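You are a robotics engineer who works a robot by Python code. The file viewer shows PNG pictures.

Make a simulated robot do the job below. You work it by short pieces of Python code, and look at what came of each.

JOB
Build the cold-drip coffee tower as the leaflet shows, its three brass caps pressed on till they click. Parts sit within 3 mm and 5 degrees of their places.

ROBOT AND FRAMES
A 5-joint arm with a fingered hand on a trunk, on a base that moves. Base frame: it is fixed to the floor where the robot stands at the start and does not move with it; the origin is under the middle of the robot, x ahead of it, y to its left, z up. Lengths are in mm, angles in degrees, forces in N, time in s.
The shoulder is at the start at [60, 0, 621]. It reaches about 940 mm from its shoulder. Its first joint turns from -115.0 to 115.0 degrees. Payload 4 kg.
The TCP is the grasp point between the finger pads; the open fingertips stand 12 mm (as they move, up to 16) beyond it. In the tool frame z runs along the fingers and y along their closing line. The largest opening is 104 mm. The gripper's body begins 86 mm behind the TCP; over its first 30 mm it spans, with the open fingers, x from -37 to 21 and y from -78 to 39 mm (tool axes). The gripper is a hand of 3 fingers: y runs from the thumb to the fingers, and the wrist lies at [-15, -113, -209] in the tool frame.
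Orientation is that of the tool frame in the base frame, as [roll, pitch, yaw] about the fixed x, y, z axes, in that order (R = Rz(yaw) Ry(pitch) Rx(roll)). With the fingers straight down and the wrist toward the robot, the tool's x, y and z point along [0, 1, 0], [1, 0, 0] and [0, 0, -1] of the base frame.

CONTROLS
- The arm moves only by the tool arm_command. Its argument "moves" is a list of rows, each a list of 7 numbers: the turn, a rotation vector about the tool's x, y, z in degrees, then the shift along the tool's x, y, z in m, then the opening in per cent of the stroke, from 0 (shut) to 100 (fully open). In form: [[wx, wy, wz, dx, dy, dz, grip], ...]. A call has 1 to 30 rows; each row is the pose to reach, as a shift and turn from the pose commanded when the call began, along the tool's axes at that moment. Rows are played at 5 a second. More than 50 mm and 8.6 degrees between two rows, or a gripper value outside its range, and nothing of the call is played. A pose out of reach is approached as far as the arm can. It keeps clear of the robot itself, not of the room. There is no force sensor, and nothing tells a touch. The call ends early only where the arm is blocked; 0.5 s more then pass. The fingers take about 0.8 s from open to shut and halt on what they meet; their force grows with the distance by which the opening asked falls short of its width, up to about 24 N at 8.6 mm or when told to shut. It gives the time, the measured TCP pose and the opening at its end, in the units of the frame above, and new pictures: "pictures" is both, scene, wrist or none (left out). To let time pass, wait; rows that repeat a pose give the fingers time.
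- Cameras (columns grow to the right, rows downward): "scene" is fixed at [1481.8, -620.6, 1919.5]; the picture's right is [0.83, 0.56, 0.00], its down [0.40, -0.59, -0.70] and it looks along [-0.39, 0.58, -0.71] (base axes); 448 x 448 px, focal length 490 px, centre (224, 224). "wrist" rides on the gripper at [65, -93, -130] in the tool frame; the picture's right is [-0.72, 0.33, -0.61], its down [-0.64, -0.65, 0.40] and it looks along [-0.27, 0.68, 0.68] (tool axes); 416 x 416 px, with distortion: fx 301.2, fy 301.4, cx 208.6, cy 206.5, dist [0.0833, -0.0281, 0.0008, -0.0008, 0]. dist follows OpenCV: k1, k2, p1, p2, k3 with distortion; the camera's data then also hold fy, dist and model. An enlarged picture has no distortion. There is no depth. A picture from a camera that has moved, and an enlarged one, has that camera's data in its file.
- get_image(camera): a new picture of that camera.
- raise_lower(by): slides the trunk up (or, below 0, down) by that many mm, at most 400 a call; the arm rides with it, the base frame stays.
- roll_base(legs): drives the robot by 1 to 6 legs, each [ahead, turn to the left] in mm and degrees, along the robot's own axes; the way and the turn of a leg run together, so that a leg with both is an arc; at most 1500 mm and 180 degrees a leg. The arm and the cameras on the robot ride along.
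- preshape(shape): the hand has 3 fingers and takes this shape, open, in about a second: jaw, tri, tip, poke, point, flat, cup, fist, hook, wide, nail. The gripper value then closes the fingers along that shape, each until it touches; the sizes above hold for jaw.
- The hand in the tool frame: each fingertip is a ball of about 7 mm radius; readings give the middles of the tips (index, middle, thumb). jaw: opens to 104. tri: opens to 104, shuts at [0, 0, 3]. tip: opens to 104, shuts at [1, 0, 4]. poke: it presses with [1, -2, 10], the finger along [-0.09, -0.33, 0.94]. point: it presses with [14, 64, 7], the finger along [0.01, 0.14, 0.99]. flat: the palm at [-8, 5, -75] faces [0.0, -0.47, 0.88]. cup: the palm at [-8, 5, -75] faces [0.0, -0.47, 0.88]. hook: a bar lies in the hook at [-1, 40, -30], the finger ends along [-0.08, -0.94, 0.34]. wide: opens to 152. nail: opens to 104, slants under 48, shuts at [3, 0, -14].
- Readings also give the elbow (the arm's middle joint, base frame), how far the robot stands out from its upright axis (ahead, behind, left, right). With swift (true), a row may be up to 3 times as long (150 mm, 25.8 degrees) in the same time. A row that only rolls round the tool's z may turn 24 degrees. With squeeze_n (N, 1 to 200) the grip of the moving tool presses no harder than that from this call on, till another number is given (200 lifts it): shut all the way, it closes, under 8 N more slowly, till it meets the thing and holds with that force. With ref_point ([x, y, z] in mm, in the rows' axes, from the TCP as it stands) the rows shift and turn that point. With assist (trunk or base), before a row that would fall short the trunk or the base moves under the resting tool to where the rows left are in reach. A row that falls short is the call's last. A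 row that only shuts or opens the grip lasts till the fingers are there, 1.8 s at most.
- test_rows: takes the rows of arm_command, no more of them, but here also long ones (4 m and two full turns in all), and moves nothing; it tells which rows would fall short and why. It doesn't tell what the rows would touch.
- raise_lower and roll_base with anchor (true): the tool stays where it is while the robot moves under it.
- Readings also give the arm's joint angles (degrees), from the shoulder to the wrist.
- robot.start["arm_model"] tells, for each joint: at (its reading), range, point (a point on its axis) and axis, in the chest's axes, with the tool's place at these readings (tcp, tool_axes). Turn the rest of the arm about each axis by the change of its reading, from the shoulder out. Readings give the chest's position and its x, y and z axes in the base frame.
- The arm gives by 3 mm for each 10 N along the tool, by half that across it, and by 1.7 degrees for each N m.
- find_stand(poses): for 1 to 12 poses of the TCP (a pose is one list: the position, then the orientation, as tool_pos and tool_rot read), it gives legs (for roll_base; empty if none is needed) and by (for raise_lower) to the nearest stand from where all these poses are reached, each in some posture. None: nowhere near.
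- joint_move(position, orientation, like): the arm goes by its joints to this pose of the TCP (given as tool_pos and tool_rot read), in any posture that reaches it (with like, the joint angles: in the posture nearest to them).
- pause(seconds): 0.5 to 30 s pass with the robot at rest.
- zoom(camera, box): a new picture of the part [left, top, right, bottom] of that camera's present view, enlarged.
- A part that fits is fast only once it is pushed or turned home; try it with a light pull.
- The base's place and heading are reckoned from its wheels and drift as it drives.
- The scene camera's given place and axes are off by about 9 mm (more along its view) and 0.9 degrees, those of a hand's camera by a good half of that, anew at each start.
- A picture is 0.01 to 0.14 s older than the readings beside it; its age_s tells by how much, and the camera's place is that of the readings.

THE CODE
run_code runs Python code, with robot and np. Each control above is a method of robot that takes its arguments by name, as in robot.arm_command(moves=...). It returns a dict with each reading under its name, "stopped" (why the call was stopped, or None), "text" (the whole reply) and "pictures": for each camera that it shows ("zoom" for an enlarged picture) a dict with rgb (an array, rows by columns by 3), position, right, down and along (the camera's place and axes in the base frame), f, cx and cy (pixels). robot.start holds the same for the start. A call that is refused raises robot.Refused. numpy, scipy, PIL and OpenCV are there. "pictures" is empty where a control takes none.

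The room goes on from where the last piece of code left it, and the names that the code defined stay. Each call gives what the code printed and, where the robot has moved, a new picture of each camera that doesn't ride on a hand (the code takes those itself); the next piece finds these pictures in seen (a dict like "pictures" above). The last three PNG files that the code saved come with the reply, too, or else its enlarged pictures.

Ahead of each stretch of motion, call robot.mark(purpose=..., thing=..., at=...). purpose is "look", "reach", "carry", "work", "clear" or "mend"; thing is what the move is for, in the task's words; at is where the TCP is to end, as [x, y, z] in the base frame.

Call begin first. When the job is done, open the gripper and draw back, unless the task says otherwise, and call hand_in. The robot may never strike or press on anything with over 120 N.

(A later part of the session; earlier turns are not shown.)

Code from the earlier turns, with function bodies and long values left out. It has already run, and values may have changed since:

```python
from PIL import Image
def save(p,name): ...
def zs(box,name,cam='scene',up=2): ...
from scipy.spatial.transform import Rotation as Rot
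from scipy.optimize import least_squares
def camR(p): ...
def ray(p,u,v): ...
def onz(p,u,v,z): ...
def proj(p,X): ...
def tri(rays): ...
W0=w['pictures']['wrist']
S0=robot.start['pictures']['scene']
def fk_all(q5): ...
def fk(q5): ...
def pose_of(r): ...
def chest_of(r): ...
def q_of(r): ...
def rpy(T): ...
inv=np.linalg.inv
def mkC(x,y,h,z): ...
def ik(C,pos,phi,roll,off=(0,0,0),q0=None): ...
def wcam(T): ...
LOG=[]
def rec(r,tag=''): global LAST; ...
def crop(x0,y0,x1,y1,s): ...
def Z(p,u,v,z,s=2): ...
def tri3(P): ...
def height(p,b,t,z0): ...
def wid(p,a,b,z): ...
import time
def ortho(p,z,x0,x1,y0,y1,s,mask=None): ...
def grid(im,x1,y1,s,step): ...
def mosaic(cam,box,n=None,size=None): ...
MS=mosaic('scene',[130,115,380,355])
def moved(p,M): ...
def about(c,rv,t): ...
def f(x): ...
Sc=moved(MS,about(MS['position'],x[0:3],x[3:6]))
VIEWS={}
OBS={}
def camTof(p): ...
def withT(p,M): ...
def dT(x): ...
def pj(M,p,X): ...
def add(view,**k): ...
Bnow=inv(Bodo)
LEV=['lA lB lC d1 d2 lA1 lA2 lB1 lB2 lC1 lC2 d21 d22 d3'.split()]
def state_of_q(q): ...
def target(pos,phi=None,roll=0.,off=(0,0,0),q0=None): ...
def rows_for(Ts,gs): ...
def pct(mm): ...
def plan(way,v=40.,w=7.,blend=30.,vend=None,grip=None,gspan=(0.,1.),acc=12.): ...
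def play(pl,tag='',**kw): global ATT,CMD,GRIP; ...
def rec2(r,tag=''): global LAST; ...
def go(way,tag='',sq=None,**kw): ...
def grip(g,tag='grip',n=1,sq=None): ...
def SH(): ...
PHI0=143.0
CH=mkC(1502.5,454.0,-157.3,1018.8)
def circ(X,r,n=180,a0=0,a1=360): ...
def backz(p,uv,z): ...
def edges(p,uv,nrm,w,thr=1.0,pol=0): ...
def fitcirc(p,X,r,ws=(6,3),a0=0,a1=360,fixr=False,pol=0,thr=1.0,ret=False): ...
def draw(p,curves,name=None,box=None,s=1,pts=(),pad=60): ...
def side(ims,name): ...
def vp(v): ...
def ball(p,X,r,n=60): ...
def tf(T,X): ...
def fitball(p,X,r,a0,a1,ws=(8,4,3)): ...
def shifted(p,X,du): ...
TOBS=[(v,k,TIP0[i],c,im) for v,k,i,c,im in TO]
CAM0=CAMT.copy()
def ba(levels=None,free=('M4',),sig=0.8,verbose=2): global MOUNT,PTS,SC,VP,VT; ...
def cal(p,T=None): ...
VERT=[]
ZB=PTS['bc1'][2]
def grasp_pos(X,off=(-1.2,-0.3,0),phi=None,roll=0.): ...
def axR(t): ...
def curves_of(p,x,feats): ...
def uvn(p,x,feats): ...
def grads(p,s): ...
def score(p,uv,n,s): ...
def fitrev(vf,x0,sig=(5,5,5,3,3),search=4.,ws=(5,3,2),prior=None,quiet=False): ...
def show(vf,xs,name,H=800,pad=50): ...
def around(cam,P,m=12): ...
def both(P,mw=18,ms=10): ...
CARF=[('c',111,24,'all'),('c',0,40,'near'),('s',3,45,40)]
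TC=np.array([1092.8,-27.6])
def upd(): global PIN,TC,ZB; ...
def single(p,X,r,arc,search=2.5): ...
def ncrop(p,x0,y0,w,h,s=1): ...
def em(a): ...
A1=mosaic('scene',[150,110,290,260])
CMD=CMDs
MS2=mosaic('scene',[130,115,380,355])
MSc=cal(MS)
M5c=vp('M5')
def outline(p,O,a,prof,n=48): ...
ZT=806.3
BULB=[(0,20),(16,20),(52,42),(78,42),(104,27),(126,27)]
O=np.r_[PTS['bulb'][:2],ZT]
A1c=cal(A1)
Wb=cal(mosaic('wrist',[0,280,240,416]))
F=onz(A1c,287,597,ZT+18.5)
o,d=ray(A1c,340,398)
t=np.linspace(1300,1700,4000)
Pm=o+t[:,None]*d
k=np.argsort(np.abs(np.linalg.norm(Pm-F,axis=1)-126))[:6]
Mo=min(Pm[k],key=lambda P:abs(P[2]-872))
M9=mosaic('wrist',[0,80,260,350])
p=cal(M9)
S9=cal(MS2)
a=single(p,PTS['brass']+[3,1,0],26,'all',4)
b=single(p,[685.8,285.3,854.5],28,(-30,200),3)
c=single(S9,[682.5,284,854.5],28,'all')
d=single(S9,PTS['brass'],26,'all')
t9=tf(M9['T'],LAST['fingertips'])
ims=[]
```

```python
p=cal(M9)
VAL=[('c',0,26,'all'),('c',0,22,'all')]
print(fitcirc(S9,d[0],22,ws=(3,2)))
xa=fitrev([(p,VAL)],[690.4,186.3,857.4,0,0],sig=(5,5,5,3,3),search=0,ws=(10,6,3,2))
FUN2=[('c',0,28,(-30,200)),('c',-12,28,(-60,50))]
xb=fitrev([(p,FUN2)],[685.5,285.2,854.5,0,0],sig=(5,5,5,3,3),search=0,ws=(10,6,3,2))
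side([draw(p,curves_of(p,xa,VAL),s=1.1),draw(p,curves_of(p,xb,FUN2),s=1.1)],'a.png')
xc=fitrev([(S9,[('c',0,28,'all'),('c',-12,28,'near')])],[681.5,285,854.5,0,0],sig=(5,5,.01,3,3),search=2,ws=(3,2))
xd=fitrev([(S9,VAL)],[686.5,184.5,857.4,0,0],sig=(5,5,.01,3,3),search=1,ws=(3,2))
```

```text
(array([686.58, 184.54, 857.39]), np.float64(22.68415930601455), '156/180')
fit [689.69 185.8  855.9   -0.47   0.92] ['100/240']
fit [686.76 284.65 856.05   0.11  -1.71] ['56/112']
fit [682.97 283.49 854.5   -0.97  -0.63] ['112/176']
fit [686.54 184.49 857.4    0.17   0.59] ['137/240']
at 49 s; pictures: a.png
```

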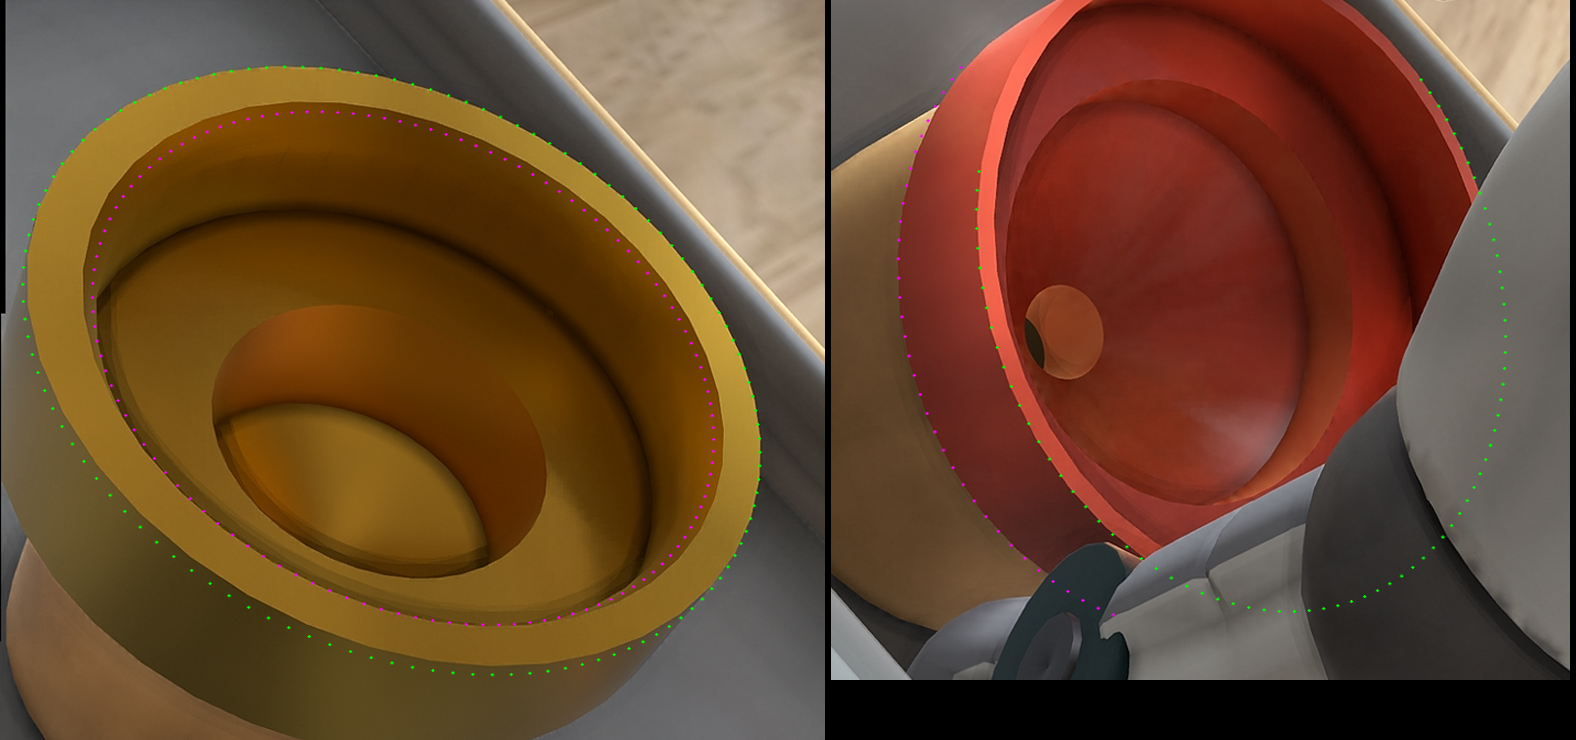

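```python
def searchcirc(p,X,r,arc='all',dxy=3,dr=1.0):
    best=[];X=np.array(X,float)
    for r_ in np.arange(r-dr,r+dr+.01,max(dr/5,0.05)):
        ft=[('c',0,r_,arc)];x=np.r_[X,0,0];uv,n=uvn(p,x,ft);J=np.stack([uvn(p,x+np.eye(5)[k],ft)[0]-uv for k in range(2)],-1)
        g=np.arange(-dxy,dxy+.01,0.2);D=np.array([[a,b] for a in g for b in g]);sc=score(p,uv+np.einsum('pij,dj->dpi',J,D),n,1.5);k=sc.argmax();best.append((sc[k],r_,D[k]))
    s_,r_,D=max(best,key=lambda a:a[0]);X[:2]+=D
    cl=p['position']-X;ac=np.degrees(np.arctan2(cl[1],cl[0]));a0,a1={'all':(0,360),'near':(ac-85,ac+85)}[arc] if isinstance(arc,str) else (ac+arc[0],ac+arc[1])
    return fitcirc(p,X,r_,ws=(3,2),a0=a0,a1=a1)
a=searchcirc(p,[690,186,857.4],25.6);a2=searchcirc(p,[690,186,857.4],22.3);b=searchcirc(p,[685.5,285,854.5],27.8,(-170,30),dr=.6);print(a,a2,b)
side([draw(p,[circ(a[0],a[1]),circ(a2[0],a2[1])],s=1.1),draw(p,[circ(b[0],b[1])],s=1.1)],'a.png')
for v in('MS','M5'):
    q_=vp(v);print(v,searchcirc(q_,PTS['brass'],26,dxy=1,dr=.5),searchcirc(q_,PTS['brass'],22.6,dxy=1,dr=.5),searchcirc(q_,PTS['red'],28.1,dxy=1,dr=.4))
print(searchcirc(S9,[682.5,284,854.5],28.1,dxy=2,dr=.3))
```

```text
(array([690.33, 186.08, 857.4 ]), np.float64(25.631676873574538), '178/180') (array([690.34, 186.08, 857.4 ]), np.float64(22.46741430734537), '175/180') (array([685.78, 285.09, 854.5 ]), np.float64(27.669061989392482), '176/180')
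MS (array([686.51, 184.56, 857.39]), np.float64(26.068962607501984), '180/180') (array([686.57, 184.55, 857.39]), np.float64(22.685287225721048), '159/180') (array([682.22, 285.5 , 854.5 ]), np.float64(27.29580089592112), '117/180')
M5 (array([687.38, 184.36, 857.39]), np.float64(25.953277638497042), '180/180') (array([687.39, 184.36, 857.39]), np.float64(22.703329373150247), '166/180') (array([683.66, 284.09, 854.5 ]), np.float64(27.98343500399141), '180/180')
(array([681.29, 285.57, 854.5 ]), np.float64(27.370464234567486), '113/180')
at 49 s; pictures: a.png
```

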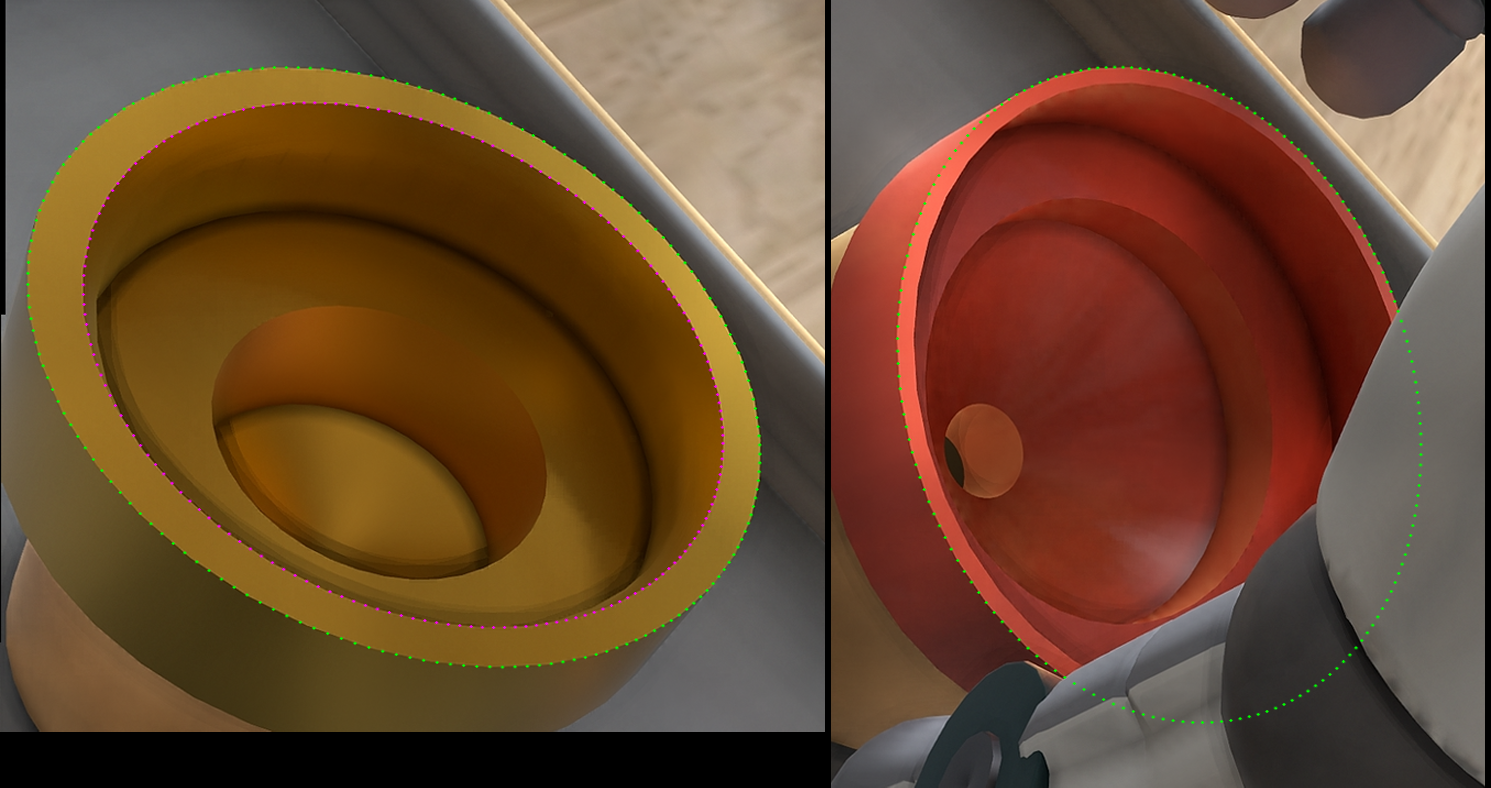

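```python
src7='''
def fk_e(q,k):
    """arm with small joint offsets k[0:4] (deg), link stretch k[4:6] (mm), sag k[6] (deg per m of reach)"""
    T,P=fk_all(q);rad=np.hypot(T[0,3]-60,T[1,3])/1000
    q2=np.array(q,float)+[0,k[0]+k[6]*rad,k[1],k[2],k[3]];T2,P=fk_all(q2)
    u=P[2]-P[1];w=P[3]-P[2];T2[:3,3]+=k[4]*u/np.linalg.norm(u)+k[5]*w/np.linalg.norm(w)
    return T2@inv(T)
KIN=np.zeros(7);KS=np.array([.4,.4,.4,.4,1.5,1.5,.4])
def trueT(T,q,C=None,k=None):
    C=CH if C is None else C
    return C@fk_e(q,KIN if k is None else k)@inv(C)@T
SIZES=[]
def addc(name,view,p,fit):
    OBS.setdefault(name,{})[view]=tuple(proj(p,fit[0])[0])
    SIZES[:]=[s for s in SIZES if s[:2]!=(name,view)]+[(name,view,fit[1]/np.linalg.norm(fit[0]-p['position']))]
def ba(free=('M4',),sig=0.8,verbose=1):
    global SC,MOUNT,PTS,VP,VT,KIN
    vs=[v for v in VIEWS if VIEWS[v]['cam']=='wrist'];ns=list(OBS)
    S_=Bnow@camTof(Sc);cache={}
    def cams(x):
        S=S_@dT(x[0:6]);mt=CAM0@dT(x[6:12]);d={v:S for v in VIEWS};t={};key=x[13:20].tobytes()
        if key not in cache: cache[key]={v:trueT(VIEWS[v]['T'],VIEWS[v]['q'],VIEWS[v]['C'],x[13:20]) for v in vs}
        for i,v in enumerate(vs): t[v]=cache[key][v]@dT(x[20+6*i:26+6*i]);d[v]=t[v]@mt
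        return d,t,mt
    n0=20+6*len(vs);c0=cams(np.zeros(n0))[0];X0=[]
    for n in ns:
        rs=[ray(withT(VIEWS[v],c0[v]),*uv) for v,uv in OBS[n].items()]
        X0.append(PTS[n] if n in PTS else tri(rs)[0])
    idx={v:[i for i,n in enumerate(ns) if v in OBS[n]] for v in VIEWS};uv={v:np.array([OBS[ns[i]][v] for i in idx[v]],float).reshape(-1,2) for v in VIEWS}
    def tres(x,c,t):
        return [pj(c[v] if k=='w' else c['MS'],im,tf(t[v],X+[0,0,x[12]]))[0]-uv_ for v,k,X,uv_,im in TOBS]
    sn=sorted({s[0] for s in SIZES})
    def sres(c,X):
        out=[]
        for n in sn:
            r_=np.array([s[2]*np.linalg.norm(X[ns.index(n)]-c[s[1]][:3,3]) for s in SIZES if s[0]==n]);out.append(r_-r_.mean())
        return np.concatenate(out) if out else np.zeros(0)
    def f(x):
        c,t,mt=cams(x);X=x[n0:].reshape(-1,3);r=[((pj(c[v],VIEWS[v],X[idx[v]])-uv[v])/sig).ravel() for v in VIEWS if idx[v]]
        r+=[x[0:3]/2,x[3:6]/30,x[6:9]/0.5,x[9:12]/3,x[12:13]/1.0,x[13:20]/KS,sres(c,X)/0.05]
        r+=[e/(5. if o[1]=='w' else 1.2) for e,o in zip(tres(x,c,t),TOBS)]
        for i,v in enumerate(vs):
            k=20 if v in free else 1;r+=[x[20+6*i:23+6*i]/(0.13*k),x[23+6*i:26+6*i]/(0.6*k)]
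        for L in LEV:
            z=X[[ns.index(n) for n in L if n in ns],2];r.append((z-z.mean())/0.15)
        for L in VERT:
            r.append((X[ns.index(L[0]),:2]-X[ns.index(L[1]),:2])/0.2)
        for a,b,d in DIST: r.append([(np.linalg.norm(X[ns.index(a)]-X[ns.index(b)])-d)/0.15])
        return np.concatenate(r)
    s=least_squares(f,np.r_[np.zeros(n0),np.ravel(X0)],x_scale='jac',ftol=1e-6);x=s.x
    VP,VT,MOUNT=cams(x);SC=VP['MS'];PTS=dict(zip(ns,x[n0:].reshape(-1,3)));KIN=x[13:20].copy()
    cov=np.linalg.pinv(s.jac.T@s.jac);sd=np.sqrt(np.diag(cov))
    if verbose:
        print('scene',x[:6],'mount',x[6:12],'tipz',round(x[12],2),'kin',KIN,'sd',sd[13:20],'chi',np.sqrt(np.mean(s.fun**2)));print(np.array(tres(x,VP,VT)).round(1).tolist(),sres(VP,x[n0:].reshape(-1,3)))
        for i,v in enumerate(vs): print(v,x[20+6*i:26+6*i],'true-read',VT[v][:3,3]-VIEWS[v]['T'][:3,3])
        for i,n in enumerate(ns):
            e={v:np.round(pj(VP[v],VIEWS[v],PTS[n])[0]-o,1).tolist() for v,o in OBS[n].items()}
            if verbose>1 or np.abs(list(e.values())).max()>2: print(n,PTS[n],'sd',sd[n0+3*i:n0+3*i+3],e)
def cal(p,T=None):
    return withT(p,SC) if p.get('cam','scene')=='scene' else withT(p,(trueT(p['T'],p['q'],p['C']) if T is None else T)@MOUNT)
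def now(): return trueT(pose_of(LAST),q_of(LAST))
def around(cam,P,m=12):
    p=withT(dict(S0),SC) if cam=='scene' else withT(dict(W0),now()@MOUNT)
    uv=proj(p,np.vstack(P));lim=448 if cam=='scene' else 416
    b=np.clip([uv[:,0].min()-m,uv[:,1].min()-m,uv[:,0].max()+m,uv[:,1].max()+m],0,lim)
    return cal(mosaic(cam,b))
'''
p9=cal(M9);pM5=vp('M5');pM6=vp('M6');pM7=vp('M7');pM8=vp('M8');pMS=vp('MS')
exec(src7);DIST=[]
VIEWS['M9']=M9;VIEWS['S9']=MS2
addc('brass','M9',p9,a);addc('brass','M5',pM5,searchcirc(pM5,PTS['brass'],26,dxy=1,dr=.5))
OBS['red9']={'M9':tuple(proj(p9,b[0])[0]),'S9':tuple(proj(S9,xc[:3])[0])};LEV.append(['red','red9'])
addc('car','M6',pM6,searchcirc(pM6,PTS['car'],24,dxy=1,dr=.3));addc('car','M7',pM7,searchcirc(pM7,PTS['car'],24,(-150,40),dxy=1,dr=.3))
TOBS.append(('M9','s',np.array(LAST['fingertips'][0]),proj(S9,t9[0])[0]+[-6.8,-0.6],MS2))
TOBS.append(('M9','s',np.array(LAST['fingertips'][1]),proj(S9,t9[1])[0]+[-6.8,-2.5],MS2))
t0=time.time();ba();print(time.time()-t0);upd();print(PIN,PTS['red9'],PTS['lA'],PTS['car'],np.linalg.norm(PTS['lA']-PTS['lB'])/3**.5,np.linalg.norm(PIN['A']-PIN['B'])/3**.5)
print('funnel in tool',tf(inv(VT['M9']),PTS['red9']))
```

```text
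scene [ 0.38 -0.36  0.3  13.31  8.07 -0.39] mount [-0.42  0.16 -0.87  1.41 -3.75 -4.02] tipz 0.65 kin [-0.28  0.09  0.08  0.28 -0.56 -1.7  -0.17] sd [0.26 0.21 0.21 0.23 1.08 1.06 0.25] chi 0.5131877159989465
[[-1.8, -1.9], [1.9, -1.7], [2.5, -3.5], [1.0, 1.1], [-0.5, -0.5], [-0.1, 0.8], [-0.0, -1.3], [0.8, -0.8], [0.9, 1.0]] [-0.02  0.02  0.   -0.  ]
M4 [-0.05  0.24  0.44 -1.27 -1.88  2.61] true-read [ 4.41  2.14 -0.97]
M5 [-0.02  0.01 -0.01  0.08 -0.24  0.3 ] true-read [3.85 0.56 0.14]
M6 [-0.01 -0.04  0.07 -0.08  0.46 -0.15] true-read [1.99 1.02 2.25]
M7 [-0.   -0.    0.    0.49 -0.05  0.16] true-read [1.87 0.34 2.8 ]
M8 [ 0.01 -0.04  0.04 -0.31 -0.37 -0.38] true-read [1.43 1.99 3.69]
M9 [-0.01  0.02 -0.04  0.19  0.01  0.09] true-read [ 1.72 -0.07  4.79]
1.622267246246338
{'A': array([1057.26,   30.94,  839.78]), 'B': array([1061.09,  -89.19,  839.77]), 'C': array([1163.25,  -25.72,  839.75])} [686.86 285.48 857.97] [789.   620.27 820.24] [1023.26  164.15  920.46] 69.65870742832914 69.39181823157688
funnel in tool [-2.38 -4.71 -2.01]
at 49 s; pictures: none, as the robot has not moved
```

```python
D70=70*3**.5
for a_,b_ in(('lA','lB'),('lA','lC'),('lB','lC'),('d1','d2'),('pA','pB'),('pA','pC'),('pB','pC')): print(a_,b_,round(np.linalg.norm(PTS[a_]-PTS[b_]),2))
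DIST=[('lA','lB',D70),('lA','lC',D70),('lB','lC',D70),('d1','d2',D70),('pA','pB',D70),('pA','pC',D70),('pB','pC',D70)]
ba();upd()
for a_,b_ in(('lA','lB'),('lA','lC'),('lB','lC'),('d1','d2'),('pA','pB'),('pA','pC'),('pB','pC')): print(a_,b_,round(np.linalg.norm(PTS[a_]-PTS[b_]),2))
print(PIN,PTS['red9'],PTS['lA'],PTS['car'])
```

```text
lA lB 120.65
lA lC 120.95
lB lC 120.81
d1 d2 120.82
pA pB 120.19
pA pC 120.18
pB pC 120.26
scene [ 0.36 -0.31  0.31 10.91  7.8  -4.96] mount [-0.46  0.15 -0.86  1.45 -3.89 -4.28] tipz 0.71 kin [-0.3   0.1   0.09  0.29  0.18 -0.74 -0.1 ] sd [0.26 0.21 0.2  0.23 0.94 0.87 0.24] chi 0.5221111082114208
[[-2.1, -1.7], [1.6, -1.7], [3.0, -5.2], [1.5, 0.9], [-0.8, -0.7], [0.4, 0.7], [-0.5, -1.2], [1.1, -0.8], [1.2, 1.1]] [-0.02  0.02  0.   -0.  ]
M4 [-0.07  0.25  0.42 -1.55 -2.74  2.64] true-read [4.25 2.9  0.32]
M5 [-0.01  0.01 -0.02  0.04 -0.31  0.17] true-read [3.11 0.46 1.36]
M6 [-0.03 -0.03  0.08  0.07  0.54 -0.13] true-read [1.18 0.38 2.62]
M7 [-0.   -0.    0.    0.69  0.    0.24] true-read [ 1.17 -0.32  2.69]
M8 [ 0.03 -0.04  0.05 -0.42 -0.61 -0.38] true-read [0.83 1.4  3.69]
M9 [-0.01  0.01 -0.04  0.05  0.19  0.14] true-read [ 0.05 -0.23  4.37]
lA lB 121.2
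lA lC 121.26
lB lC 121.24
d1 d2 121.24
pA pB 121.21
pA pC 121.23
pB pC 121.22
{'A': array([1055.71,   30.84,  837.89]), 'B': array([1059.57,  -90.31,  837.9 ]), 'C': array([1162.58,  -26.41,  837.9 ])} [685.02 285.45 857.26] [787.78 621.4  819.44] [1022.4   163.53  920.15]
at 49 s; pictures: none, as the robot has not moved
```

```python
grip(0,sq=10)
FUN=[('c',0,28,'all'),('c',-12,28,(-70,70))]
Wv,Sv=both([circ(PTS['red9'],50),circ(PTS['red9']-[0,0,45],28)],18,25)
vf=[(Wv,FUN),(Sv,FUN)];x=fitrev(vf,[*PTS['red9'],0,0],sig=(5,5,2,2,2),search=2);print(tf(inv(now()),x[:3]))
show(vf,x,'a.png',pad=170)
```

```text
grip t 51.8 cmd [680.72 282.6  852.  ] err [ 0.18 -0.2  -0.5 ] rerr [-0.07 -0.12  0.06] gap 45.0 q [12.8 63.1 45.6 34.4  0.1] chest [1503.1, 453.8, 1018.8] 
tips [[6.2, 24.5, 3.9], [-10.2, 22.9, 3.7], [-0.3, -40.5, 3.0]]
fit [686.17 285.53 856.5   -1.2   -0.25] ['58/166', '105/166']
[-2.38 -5.52 -0.51]
at 52 s; pictures: scene, a.png
```

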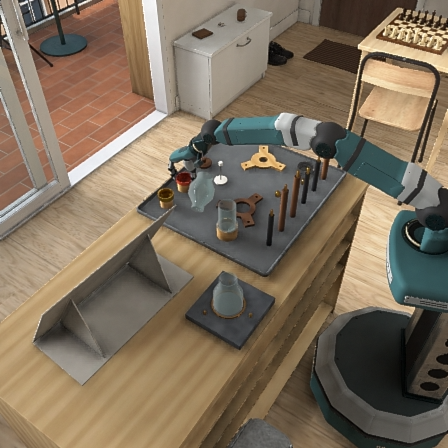

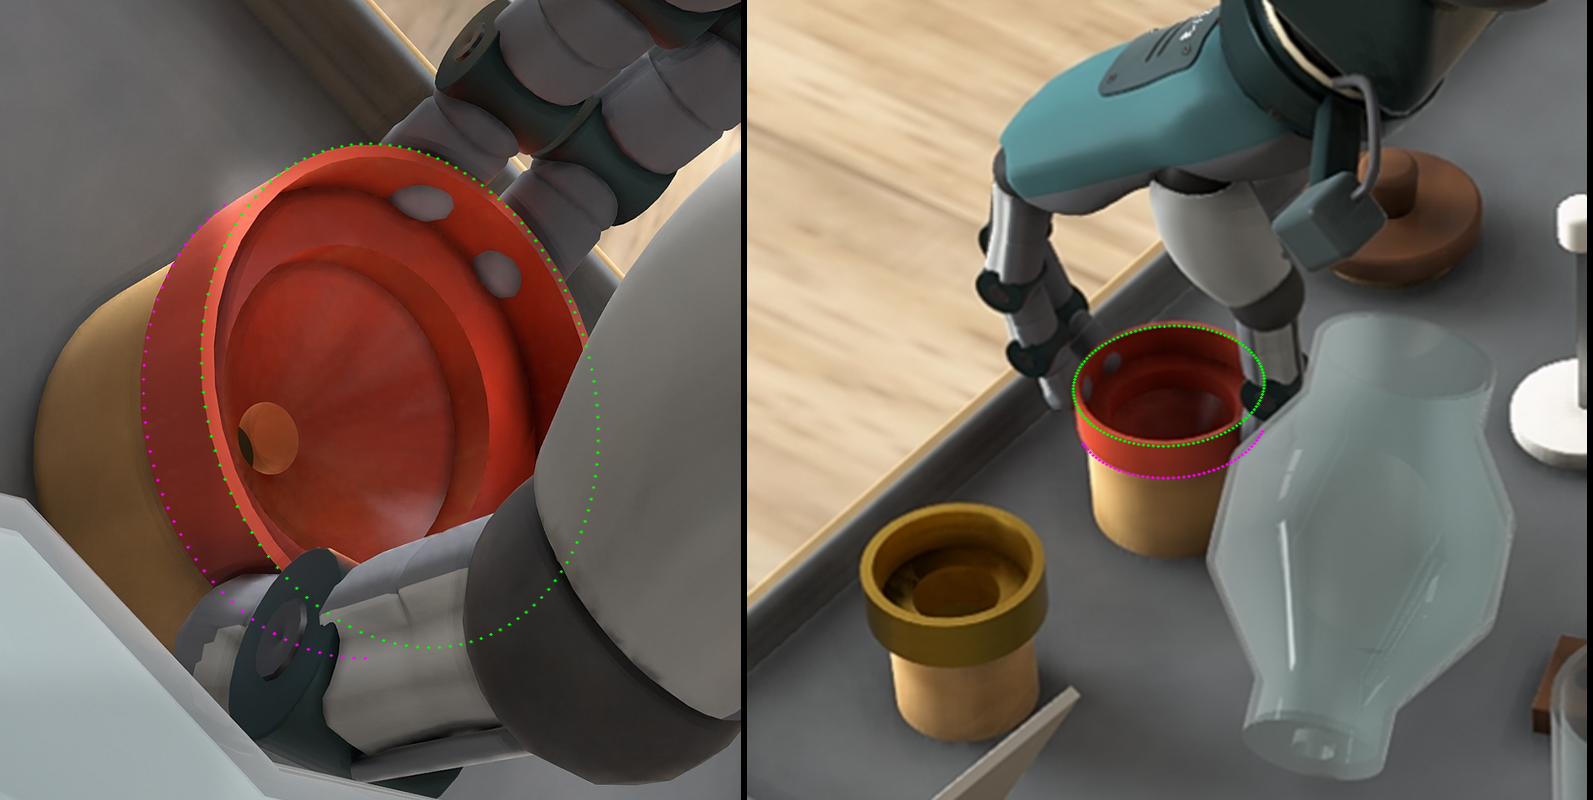

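```python
def aim(X,off=(0,0,0),phi=None,roll=0.):
    """commanded TCP that puts the tool point 'off' at the true place X"""
    Y=np.array(X,float)
    for i in range(2):
        T,q=target(Y,phi,roll,off=off);Y=Y+X-tf(trueT(T,q),off)
    return target(Y,phi,roll,off=off)[0][:3,3]
Sx=around('scene',[circ([*TC,ZB],80),circ([*TC,ZB+111],26)],6);xc=fitrev([(Sx,CARF)],[*TC,ZB,0,0],sig=(5,5,.01,.2,.2),search=2);print(xc[:2]-TC)
CARTOP=xc[:3]+[0,0,111]
OFF=np.array([-2.4,-5.3,-1.2])
P=aim(CARTOP+[0,0,12+20],OFF);P0=CMD[:3,3].copy();print(P)
robot.mark(purpose='carry',thing='red funnel',at=list(P-[0,0,20]))
go([P0+[0,0,175],[940,190,1045],P+[0,0,75],P],'carry',v=40,blend=[100,80,50],vend=5)
print(LAST['fingertips'])
x0=np.r_[tf(now(),OFF),0,0]
Wv,Sv=both([circ(x0[:3],35),circ(CARTOP-[0,0,25],30)],18,12)
vf=[(Wv,FUN),(Sv,FUN)];x=fitrev(vf,x0,sig=(5,5,2,2,2),search=3);print(tf(inv(now()),x[:3]),'to target',CARTOP+[0,0,12]-x[:3])
EXTRA=[circ(CARTOP,24)]
show(vf,x,'a.png',pad=120)
```

```text
fit [1092.2   -29.68  825.89   -0.08    0.28] ['149/232']
[-0.42 -1.06]
[1089.87  -36.07  964.41]
carry t 56.4 cmd [1089.87  -36.07  964.41] err [ 1.93  0.37 -2.01] rerr [-0.05 -0.07 -0.11] gap 44.0 q [-28.4  20.  101.3  21.8   0.3] chest [1503.2, 453.7, 1018.8] 
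[[6.2, 23.4, 4.0], [-10.2, 22.9, 3.7], [-0.3, -40.5, 3.0]]
fit [1094.18  -27.59  967.38   -0.04    0.08] ['36/166', '84/166']
[-3.46 -6.68 -1.71] to target [ -1.98  -2.1  -18.49]
at 56 s; pictures: scene, a.png
```

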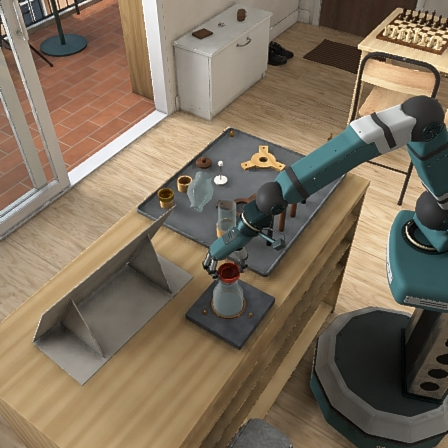

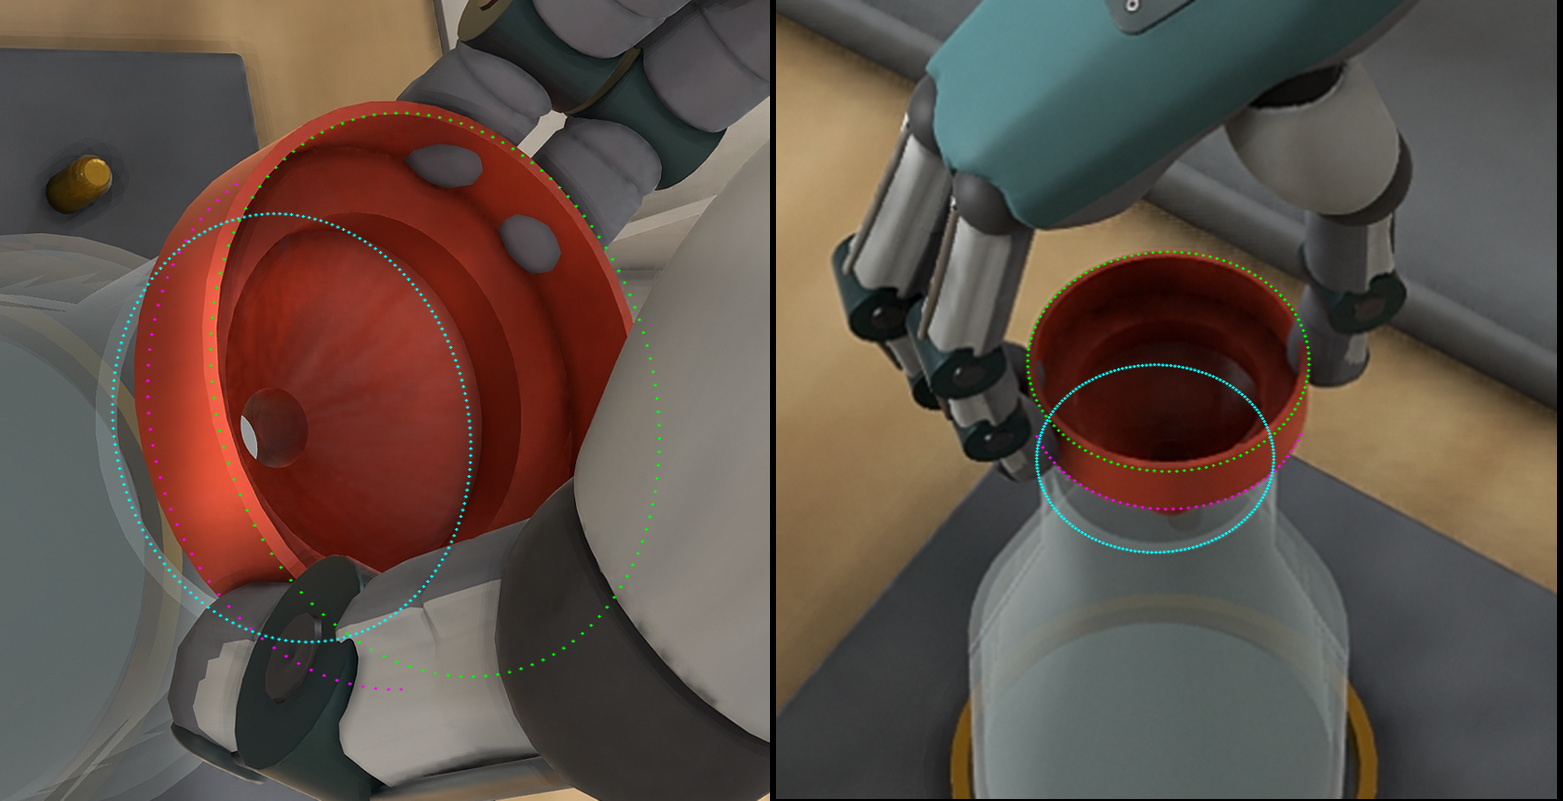

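```python
src8='''
def fitrev(vf,x0,sig=(3,3,2,2,2),search=1.,ws=(3,2),quiet=False,N=5000):
    """vf: list of (picture, features); random search within about 2 sig, then edge refinement"""
    x=np.array(x0,float);x0=x.copy();sig=np.array(sig,float);rng=np.random.default_rng(1)
    if search:
        L=[]
        for p,ft in vf:
            uv,n=uvn(p,x,ft);J=np.stack([uvn(p,x+np.eye(5)[k],ft)[0]-uv for k in range(5)],-1)
            H,W=p['rgb'].shape[:2];ins=(uv[:,0]>0)&(uv[:,1]>0)&(uv[:,0]<W)&(uv[:,1]<H);k=np.where(ins)[0]
            if len(k)>130: k=k[np.linspace(0,len(k)-1,130).astype(int)]
            L.append((p,uv[k],n[k],J[k]))
        def S(D,lev): return sum(score(p,uv+np.einsum('pij,dj->dpi',J,D),n,((5,3,1.5) if p['cam']=='wrist' else (2,1.4,1))[lev]) for p,uv,n,J in L)/len(L)-0.004*((D/sig)**2).sum(1)
        D=rng.normal(size=(3*N,5))*sig*search;sc=S(D,0)
        for lev,sp in((0,.3),(1,.15),(1,.08),(2,.05),(2,.025)):
            E=D[np.argsort(-sc)[:60]];D=E[rng.integers(0,60,N)]+rng.normal(size=(N,5))*sig*sp*max(search,.6);D[:60]=E;sc=S(D,lev)
        x=x+D[sc.argmax()]
    for w in ws:
        E=[]
        for p,ft in vf:
            uv,n=uvn(p,x,ft);e,ok=edges(p,uv,n,w*(1.4 if p['cam']=='wrist' else .9));E.append((e,n,ok))
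        def f(y):
            return np.concatenate([(((uvn(p,y,ft)[0]-e)*n).sum(1)[ok])/(1.5 if p['cam']=='wrist' else .6) for (p,ft),(e,n,ok) in zip(vf,E)])
        def F(d):
            r=f(x0+d*sig);return np.r_[np.sign(r)*np.sqrt(np.log1p(r*r))*0.5,d]
        x=x0+sig*least_squares(F,(x-x0)/sig,diff_step=1e-4 if False else None).x
    r=f(x);k=0;info=[]
    for e,n,ok in E: info.append('%d/%d'%((np.abs(r[k:k+ok.sum()])<1.2).sum(),len(ok)));k+=ok.sum()
    if not quiet: print('fit',x,info)
    return x
def reg(p,X,ft,s=1.5,tilt=(0,0),quiet=False):
    """shift the camera so that the known feature at X falls where it is seen"""
    x=fitrev([(p,ft)],np.r_[X,tilt],sig=(s,s,1e-3,1e-3,1e-3),quiet=quiet,N=1500);d=x[:3]-X;u=(X-p['position']);u/=np.linalg.norm(u);d=d-u*(u@d)
    q=dict(p);q['position']=p['position']-d
    if not quiet: print('  reg',p['cam'],-d)
    return q
'''
exec(src8)
FUN=[('c',0,28,'all'),('c',0,26.4,'all'),('c',-12,28,(-70,70))]
W2_=reg(Wv,CARTOP,[('c',0,24,(-45,45)),('c',0,21.5,(-30,30))])
vf=[(W2_,FUN),(Sv,FUN)];x=fitrev(vf,x0);print('to target',CARTOP+[0,0,12]-x[:3])
EXTRA=[circ(CARTOP,24)]+[circ(X,2.5) for X in [PIN['B']]]
show(vf,x,'a.png',pad=60)
```

```text
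fit [1091.6   -29.34  936.89    0.     -0.  ] ['36/54']
  reg wrist [ 0.44 -0.38 -0.24]
fit [1095.07  -28.63  969.01   -1.16   -2.05] ['72/286', '168/286']
to target [ -2.87  -1.05 -20.11]
at 56 s; pictures: a.png
```

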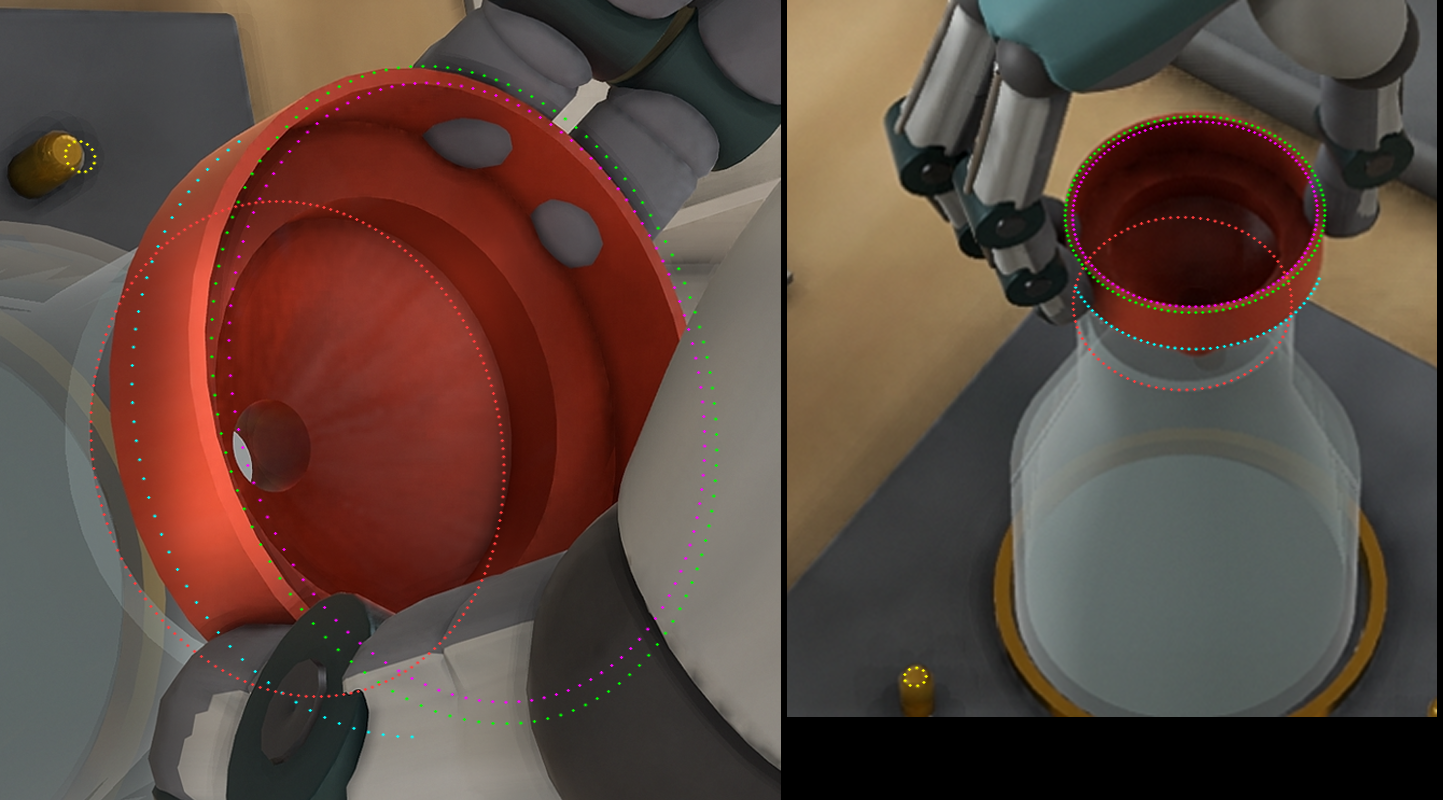

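```python
PINF=[('c',0,2.5,'all'),('c',-12,4,'near'),('s',-11,-3,4)]
q_=q_of(LAST)
for nm,T in(('read',pose_of(LAST)),('cmd',CMD),('joints',CH@fk(q_))):
    p=withT(Wv,trueT(T,q_)@MOUNT);x_=fitrev([(p,PINF)],np.r_[PIN['B'],0,0],sig=(2.5,2.5,1e-3,1e-3,1e-3),quiet=True);print(nm,T[:3,3],x_[:3]-PIN['B'],searchcirc(p,CARTOP+(x_[:3]-PIN['B']),24,(-45,45),dxy=1,dr=.01)[0]-CARTOP)
print(Wv['T'][:3,3],robot.get_image(camera='wrist')['pictures']['wrist']['position']-(pose_of(LAST)@CAM0)[:3,3])
for l in LOG[-9:]:
    r_=l[1];print(l[0],'read',np.array(r_['tool_pos'])-l[2][:3,3],'joints',(CH@fk(q_of(r_)))[:3,3]-l[2][:3,3],q_of(r_)-ik(CH,l[2][:3,3],PHI0,0)[0])
```

```text
read [1091.8  -35.7  962.4] [ 1.69 -0.63  0.  ] [2.53 0.45 0.  ]
cmd [1089.87  -36.07  964.41] [-1.28 -1.52  0.  ] [-0.76 -0.19  0.  ]
joints [1090.58  -35.38  963.32] [ 0.23 -0.45  0.  ] [0.72 0.63 0.  ]
[1091.8  -35.7  962.4] [-0.86 -1.01  0.19]
above carafe read [0.36 0.32 0.4 ] joints [-0.45  0.85  0.7 ] [ 0.1   0.02 -0.17  0.25 -0.1 ]
down read [-0.14  1.01  0.49] joints [-0.61  0.35 -0.28] [ 0.07  0.05  0.03 -0.18  0.  ]
grip read [-0.54  0.91  0.59] joints [-0.61  0.35 -0.28] [ 0.07  0.05  0.03 -0.18  0.  ]
carry read [0.65 0.32 0.05] joints [1.36 0.4  0.16] [-0.06 -0.19  0.26 -0.07  0.3 ]
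set read [ 1.25 -1.48  1.05] joints [ 1.27 -0.69  1.03] [-0.12 -0.13  0.01  0.11  0.3 ]
open read [-0.05 -1.48 -1.25] joints [ 1.14 -0.85  0.2 ] [-0.12 -0.03  0.01  0.01  0.3 ]
to funnel read [ 0.18 -0.2  -0.8 ] joints [ 0.04 -0.92 -0.67] [-0.06  0.17 -0.25  0.18  0.1 ]
grip read [ 0.18 -0.2  -0.5 ] joints [ 0.04 -0.92 -0.67] [-0.06  0.17 -0.25  0.18  0.1 ]
carry read [ 1.93  0.37 -2.01] joints [ 0.71  0.69 -1.09] [ 0.01 -0.04  0.22 -0.08  0.3 ]
at 56 s; pictures: none, as the robot has not moved
```

```python
def est():
    Ts=[pose_of(LAST),CH@fk(q_of(LAST)),CMD];w=np.array([.35,.45,.2])
    if np.linalg.norm(Ts[1][:3,3]-CMD[:3,3])>2.5: w=np.array([.45,.55,0])
    M=np.eye(4);M[:3,3]=sum(a*T[:3,3] for a,T in zip(w,Ts));M[:3,:3]=Rot.from_matrix([T[:3,:3] for T in Ts]).mean(w+1e-9).as_matrix();return M
def now(): return trueT(est(),q_of(LAST))
_mosaic=mosaic
def mosaic(cam,box):
    p=_mosaic(cam,box);p['T']=est();return p
Wv=withT(Wv,now()@MOUNT)
W2_=reg(Wv,CARTOP,[('c',0,24,(-45,45)),('c',0,21.5,(-30,30))],s=.7)
vf=[(W2_,FUN),(Sv,FUN)];x=fitrev(vf,np.r_[tf(now(),OFF),0,0],sig=(2,2,2,2,2));print('to target',CARTOP+[0,0,12]-x[:3],tf(inv(now()),x[:3]))
show(vf,x,'a.png',pad=60)
```

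```text
fit [1090.38  -29.91  936.89    0.     -0.  ] ['31/54']
  reg wrist [ 1.25  0.1  -0.85]
fit [1094.65  -28.24  968.88   -0.32   -0.86] ['77/286', '208/286']
to target [ -2.46  -1.45 -19.99] [-1.91 -7.   -2.38]
at 56 s; pictures: a.png
```

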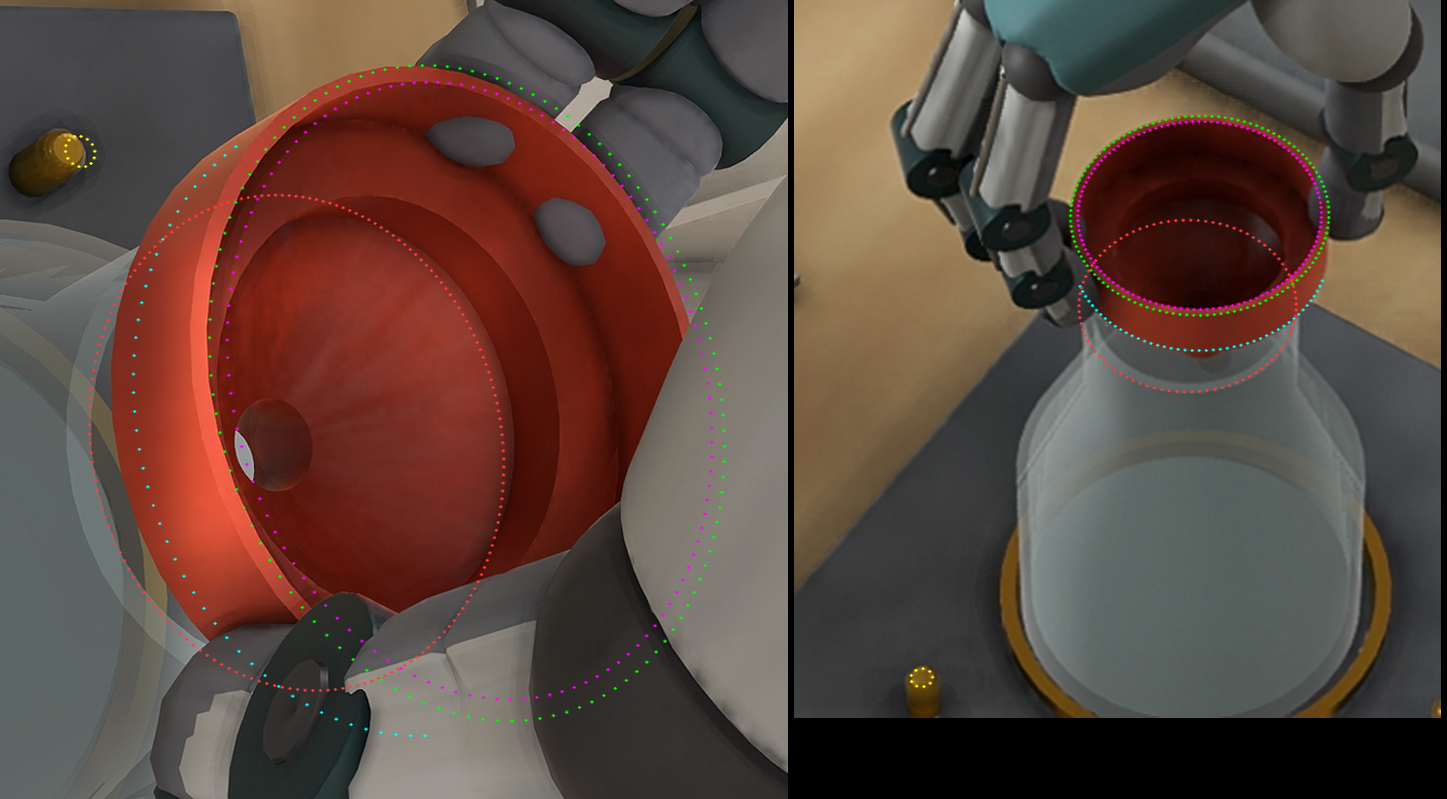

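```python
W2_=reg(Wv,CARTOP,[('c',0,24,(-45,45))],s=.5)
vf=[(W2_,FUN),(Sv,FUN)];x=fitrev(vf,np.r_[tf(now(),OFF),0,0],sig=(2,2,2,2,2));print('to target',CARTOP+[0,0,12]-x[:3],tf(inv(now()),x[:3]))
show(vf,x,'a.png',pad=60)
```

```text
fit [1092.84  -29.38  936.89   -0.      0.  ] ['29/30']
  reg wrist [-0.43 -0.25  0.32]
fit [1094.66  -28.7   969.65   -0.39   -1.18] ['164/286', '148/286']
to target [ -2.46  -0.98 -20.75] [-1.6  -6.65 -3.15]
at 56 s; pictures: a.png
```

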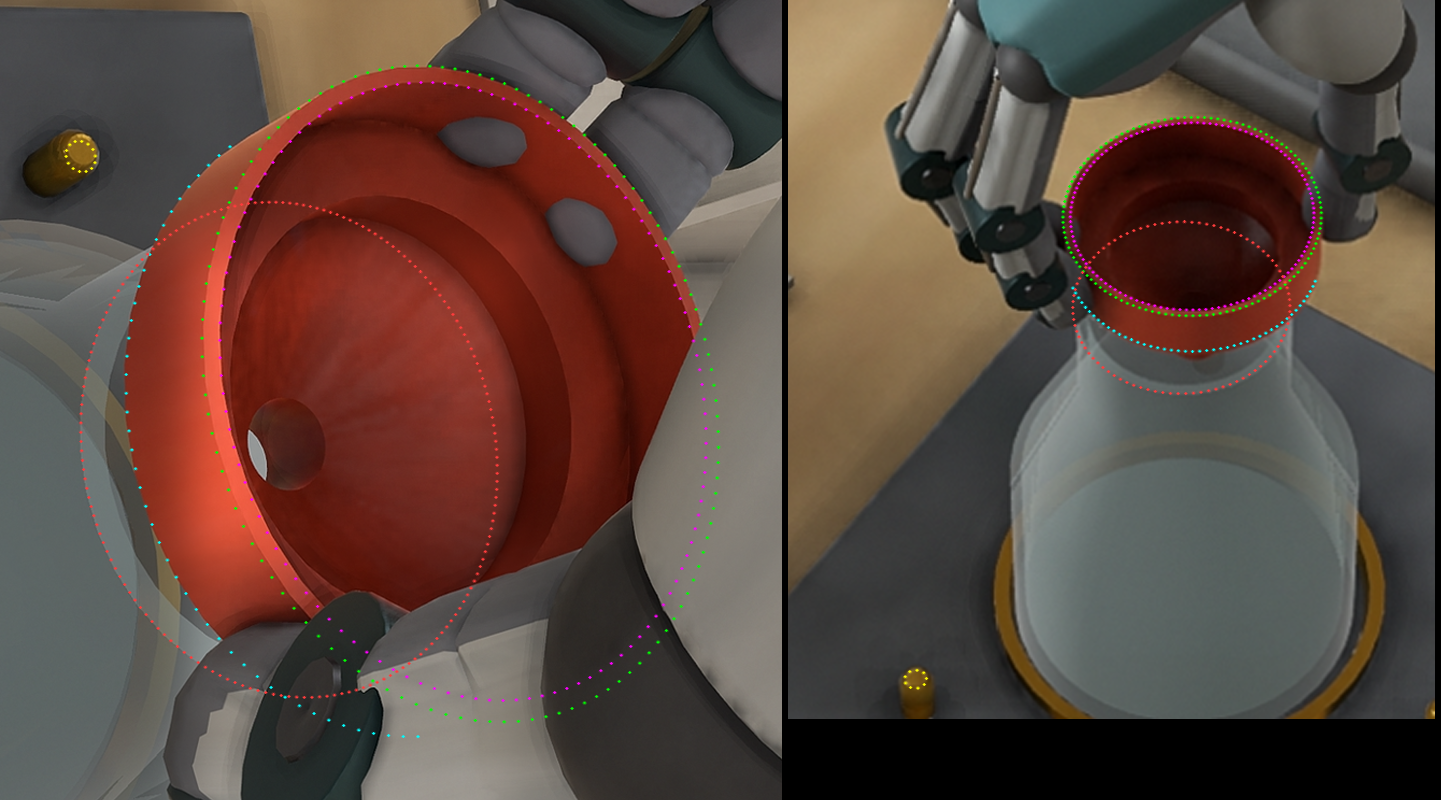

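```python
P0=CMD[:3,3].copy();d=np.array([-2.1,-1.1,0])
go([P0+d+[0,0,-8],P0+d+[0,0,-20]],'set',v=6,blend=3,vend=3)
x0=np.r_[CARTOP+[0,0,12],0,0]
Wv,Sv=both([circ(x0[:3],35),circ(CARTOP-[0,0,111],48),PIN['B'][None]],12,8)
Wv=reg(Wv,PIN['B'],PINF,s=.8)
vf=[(Wv,FUN),(Sv,FUN)];x=fitrev(vf,x0,sig=(2,2,2,2,2));print('to target',CARTOP+[0,0,12]-x[:3],tf(inv(now()),x[:3]))
EXTRA=[circ(CARTOP-[0,0,111],40)]
show(vf,x,'a.png',pad=60)
```

```text
set t 57.6 cmd [1087.77  -37.17  944.41] err [-0.07 -0.23 -1.31] rerr [-0.05 -0.07 -0.02] gap 44.2 q [-28.3  22.  101.8  19.4   0.3] chest [1503.1, 453.7, 1018.8] 
fit [1060.36  -90.68  837.9     0.     -0.  ] ['60/64']
  reg wrist [-0.66  0.44  0.22]
fit [1091.11  -29.76  949.68   -0.59   -0.81] ['159/286', '140/286']
to target [ 1.09  0.08 -0.79] [-2.32 -6.99 -2.68]
at 58 s; pictures: scene, a.png
```

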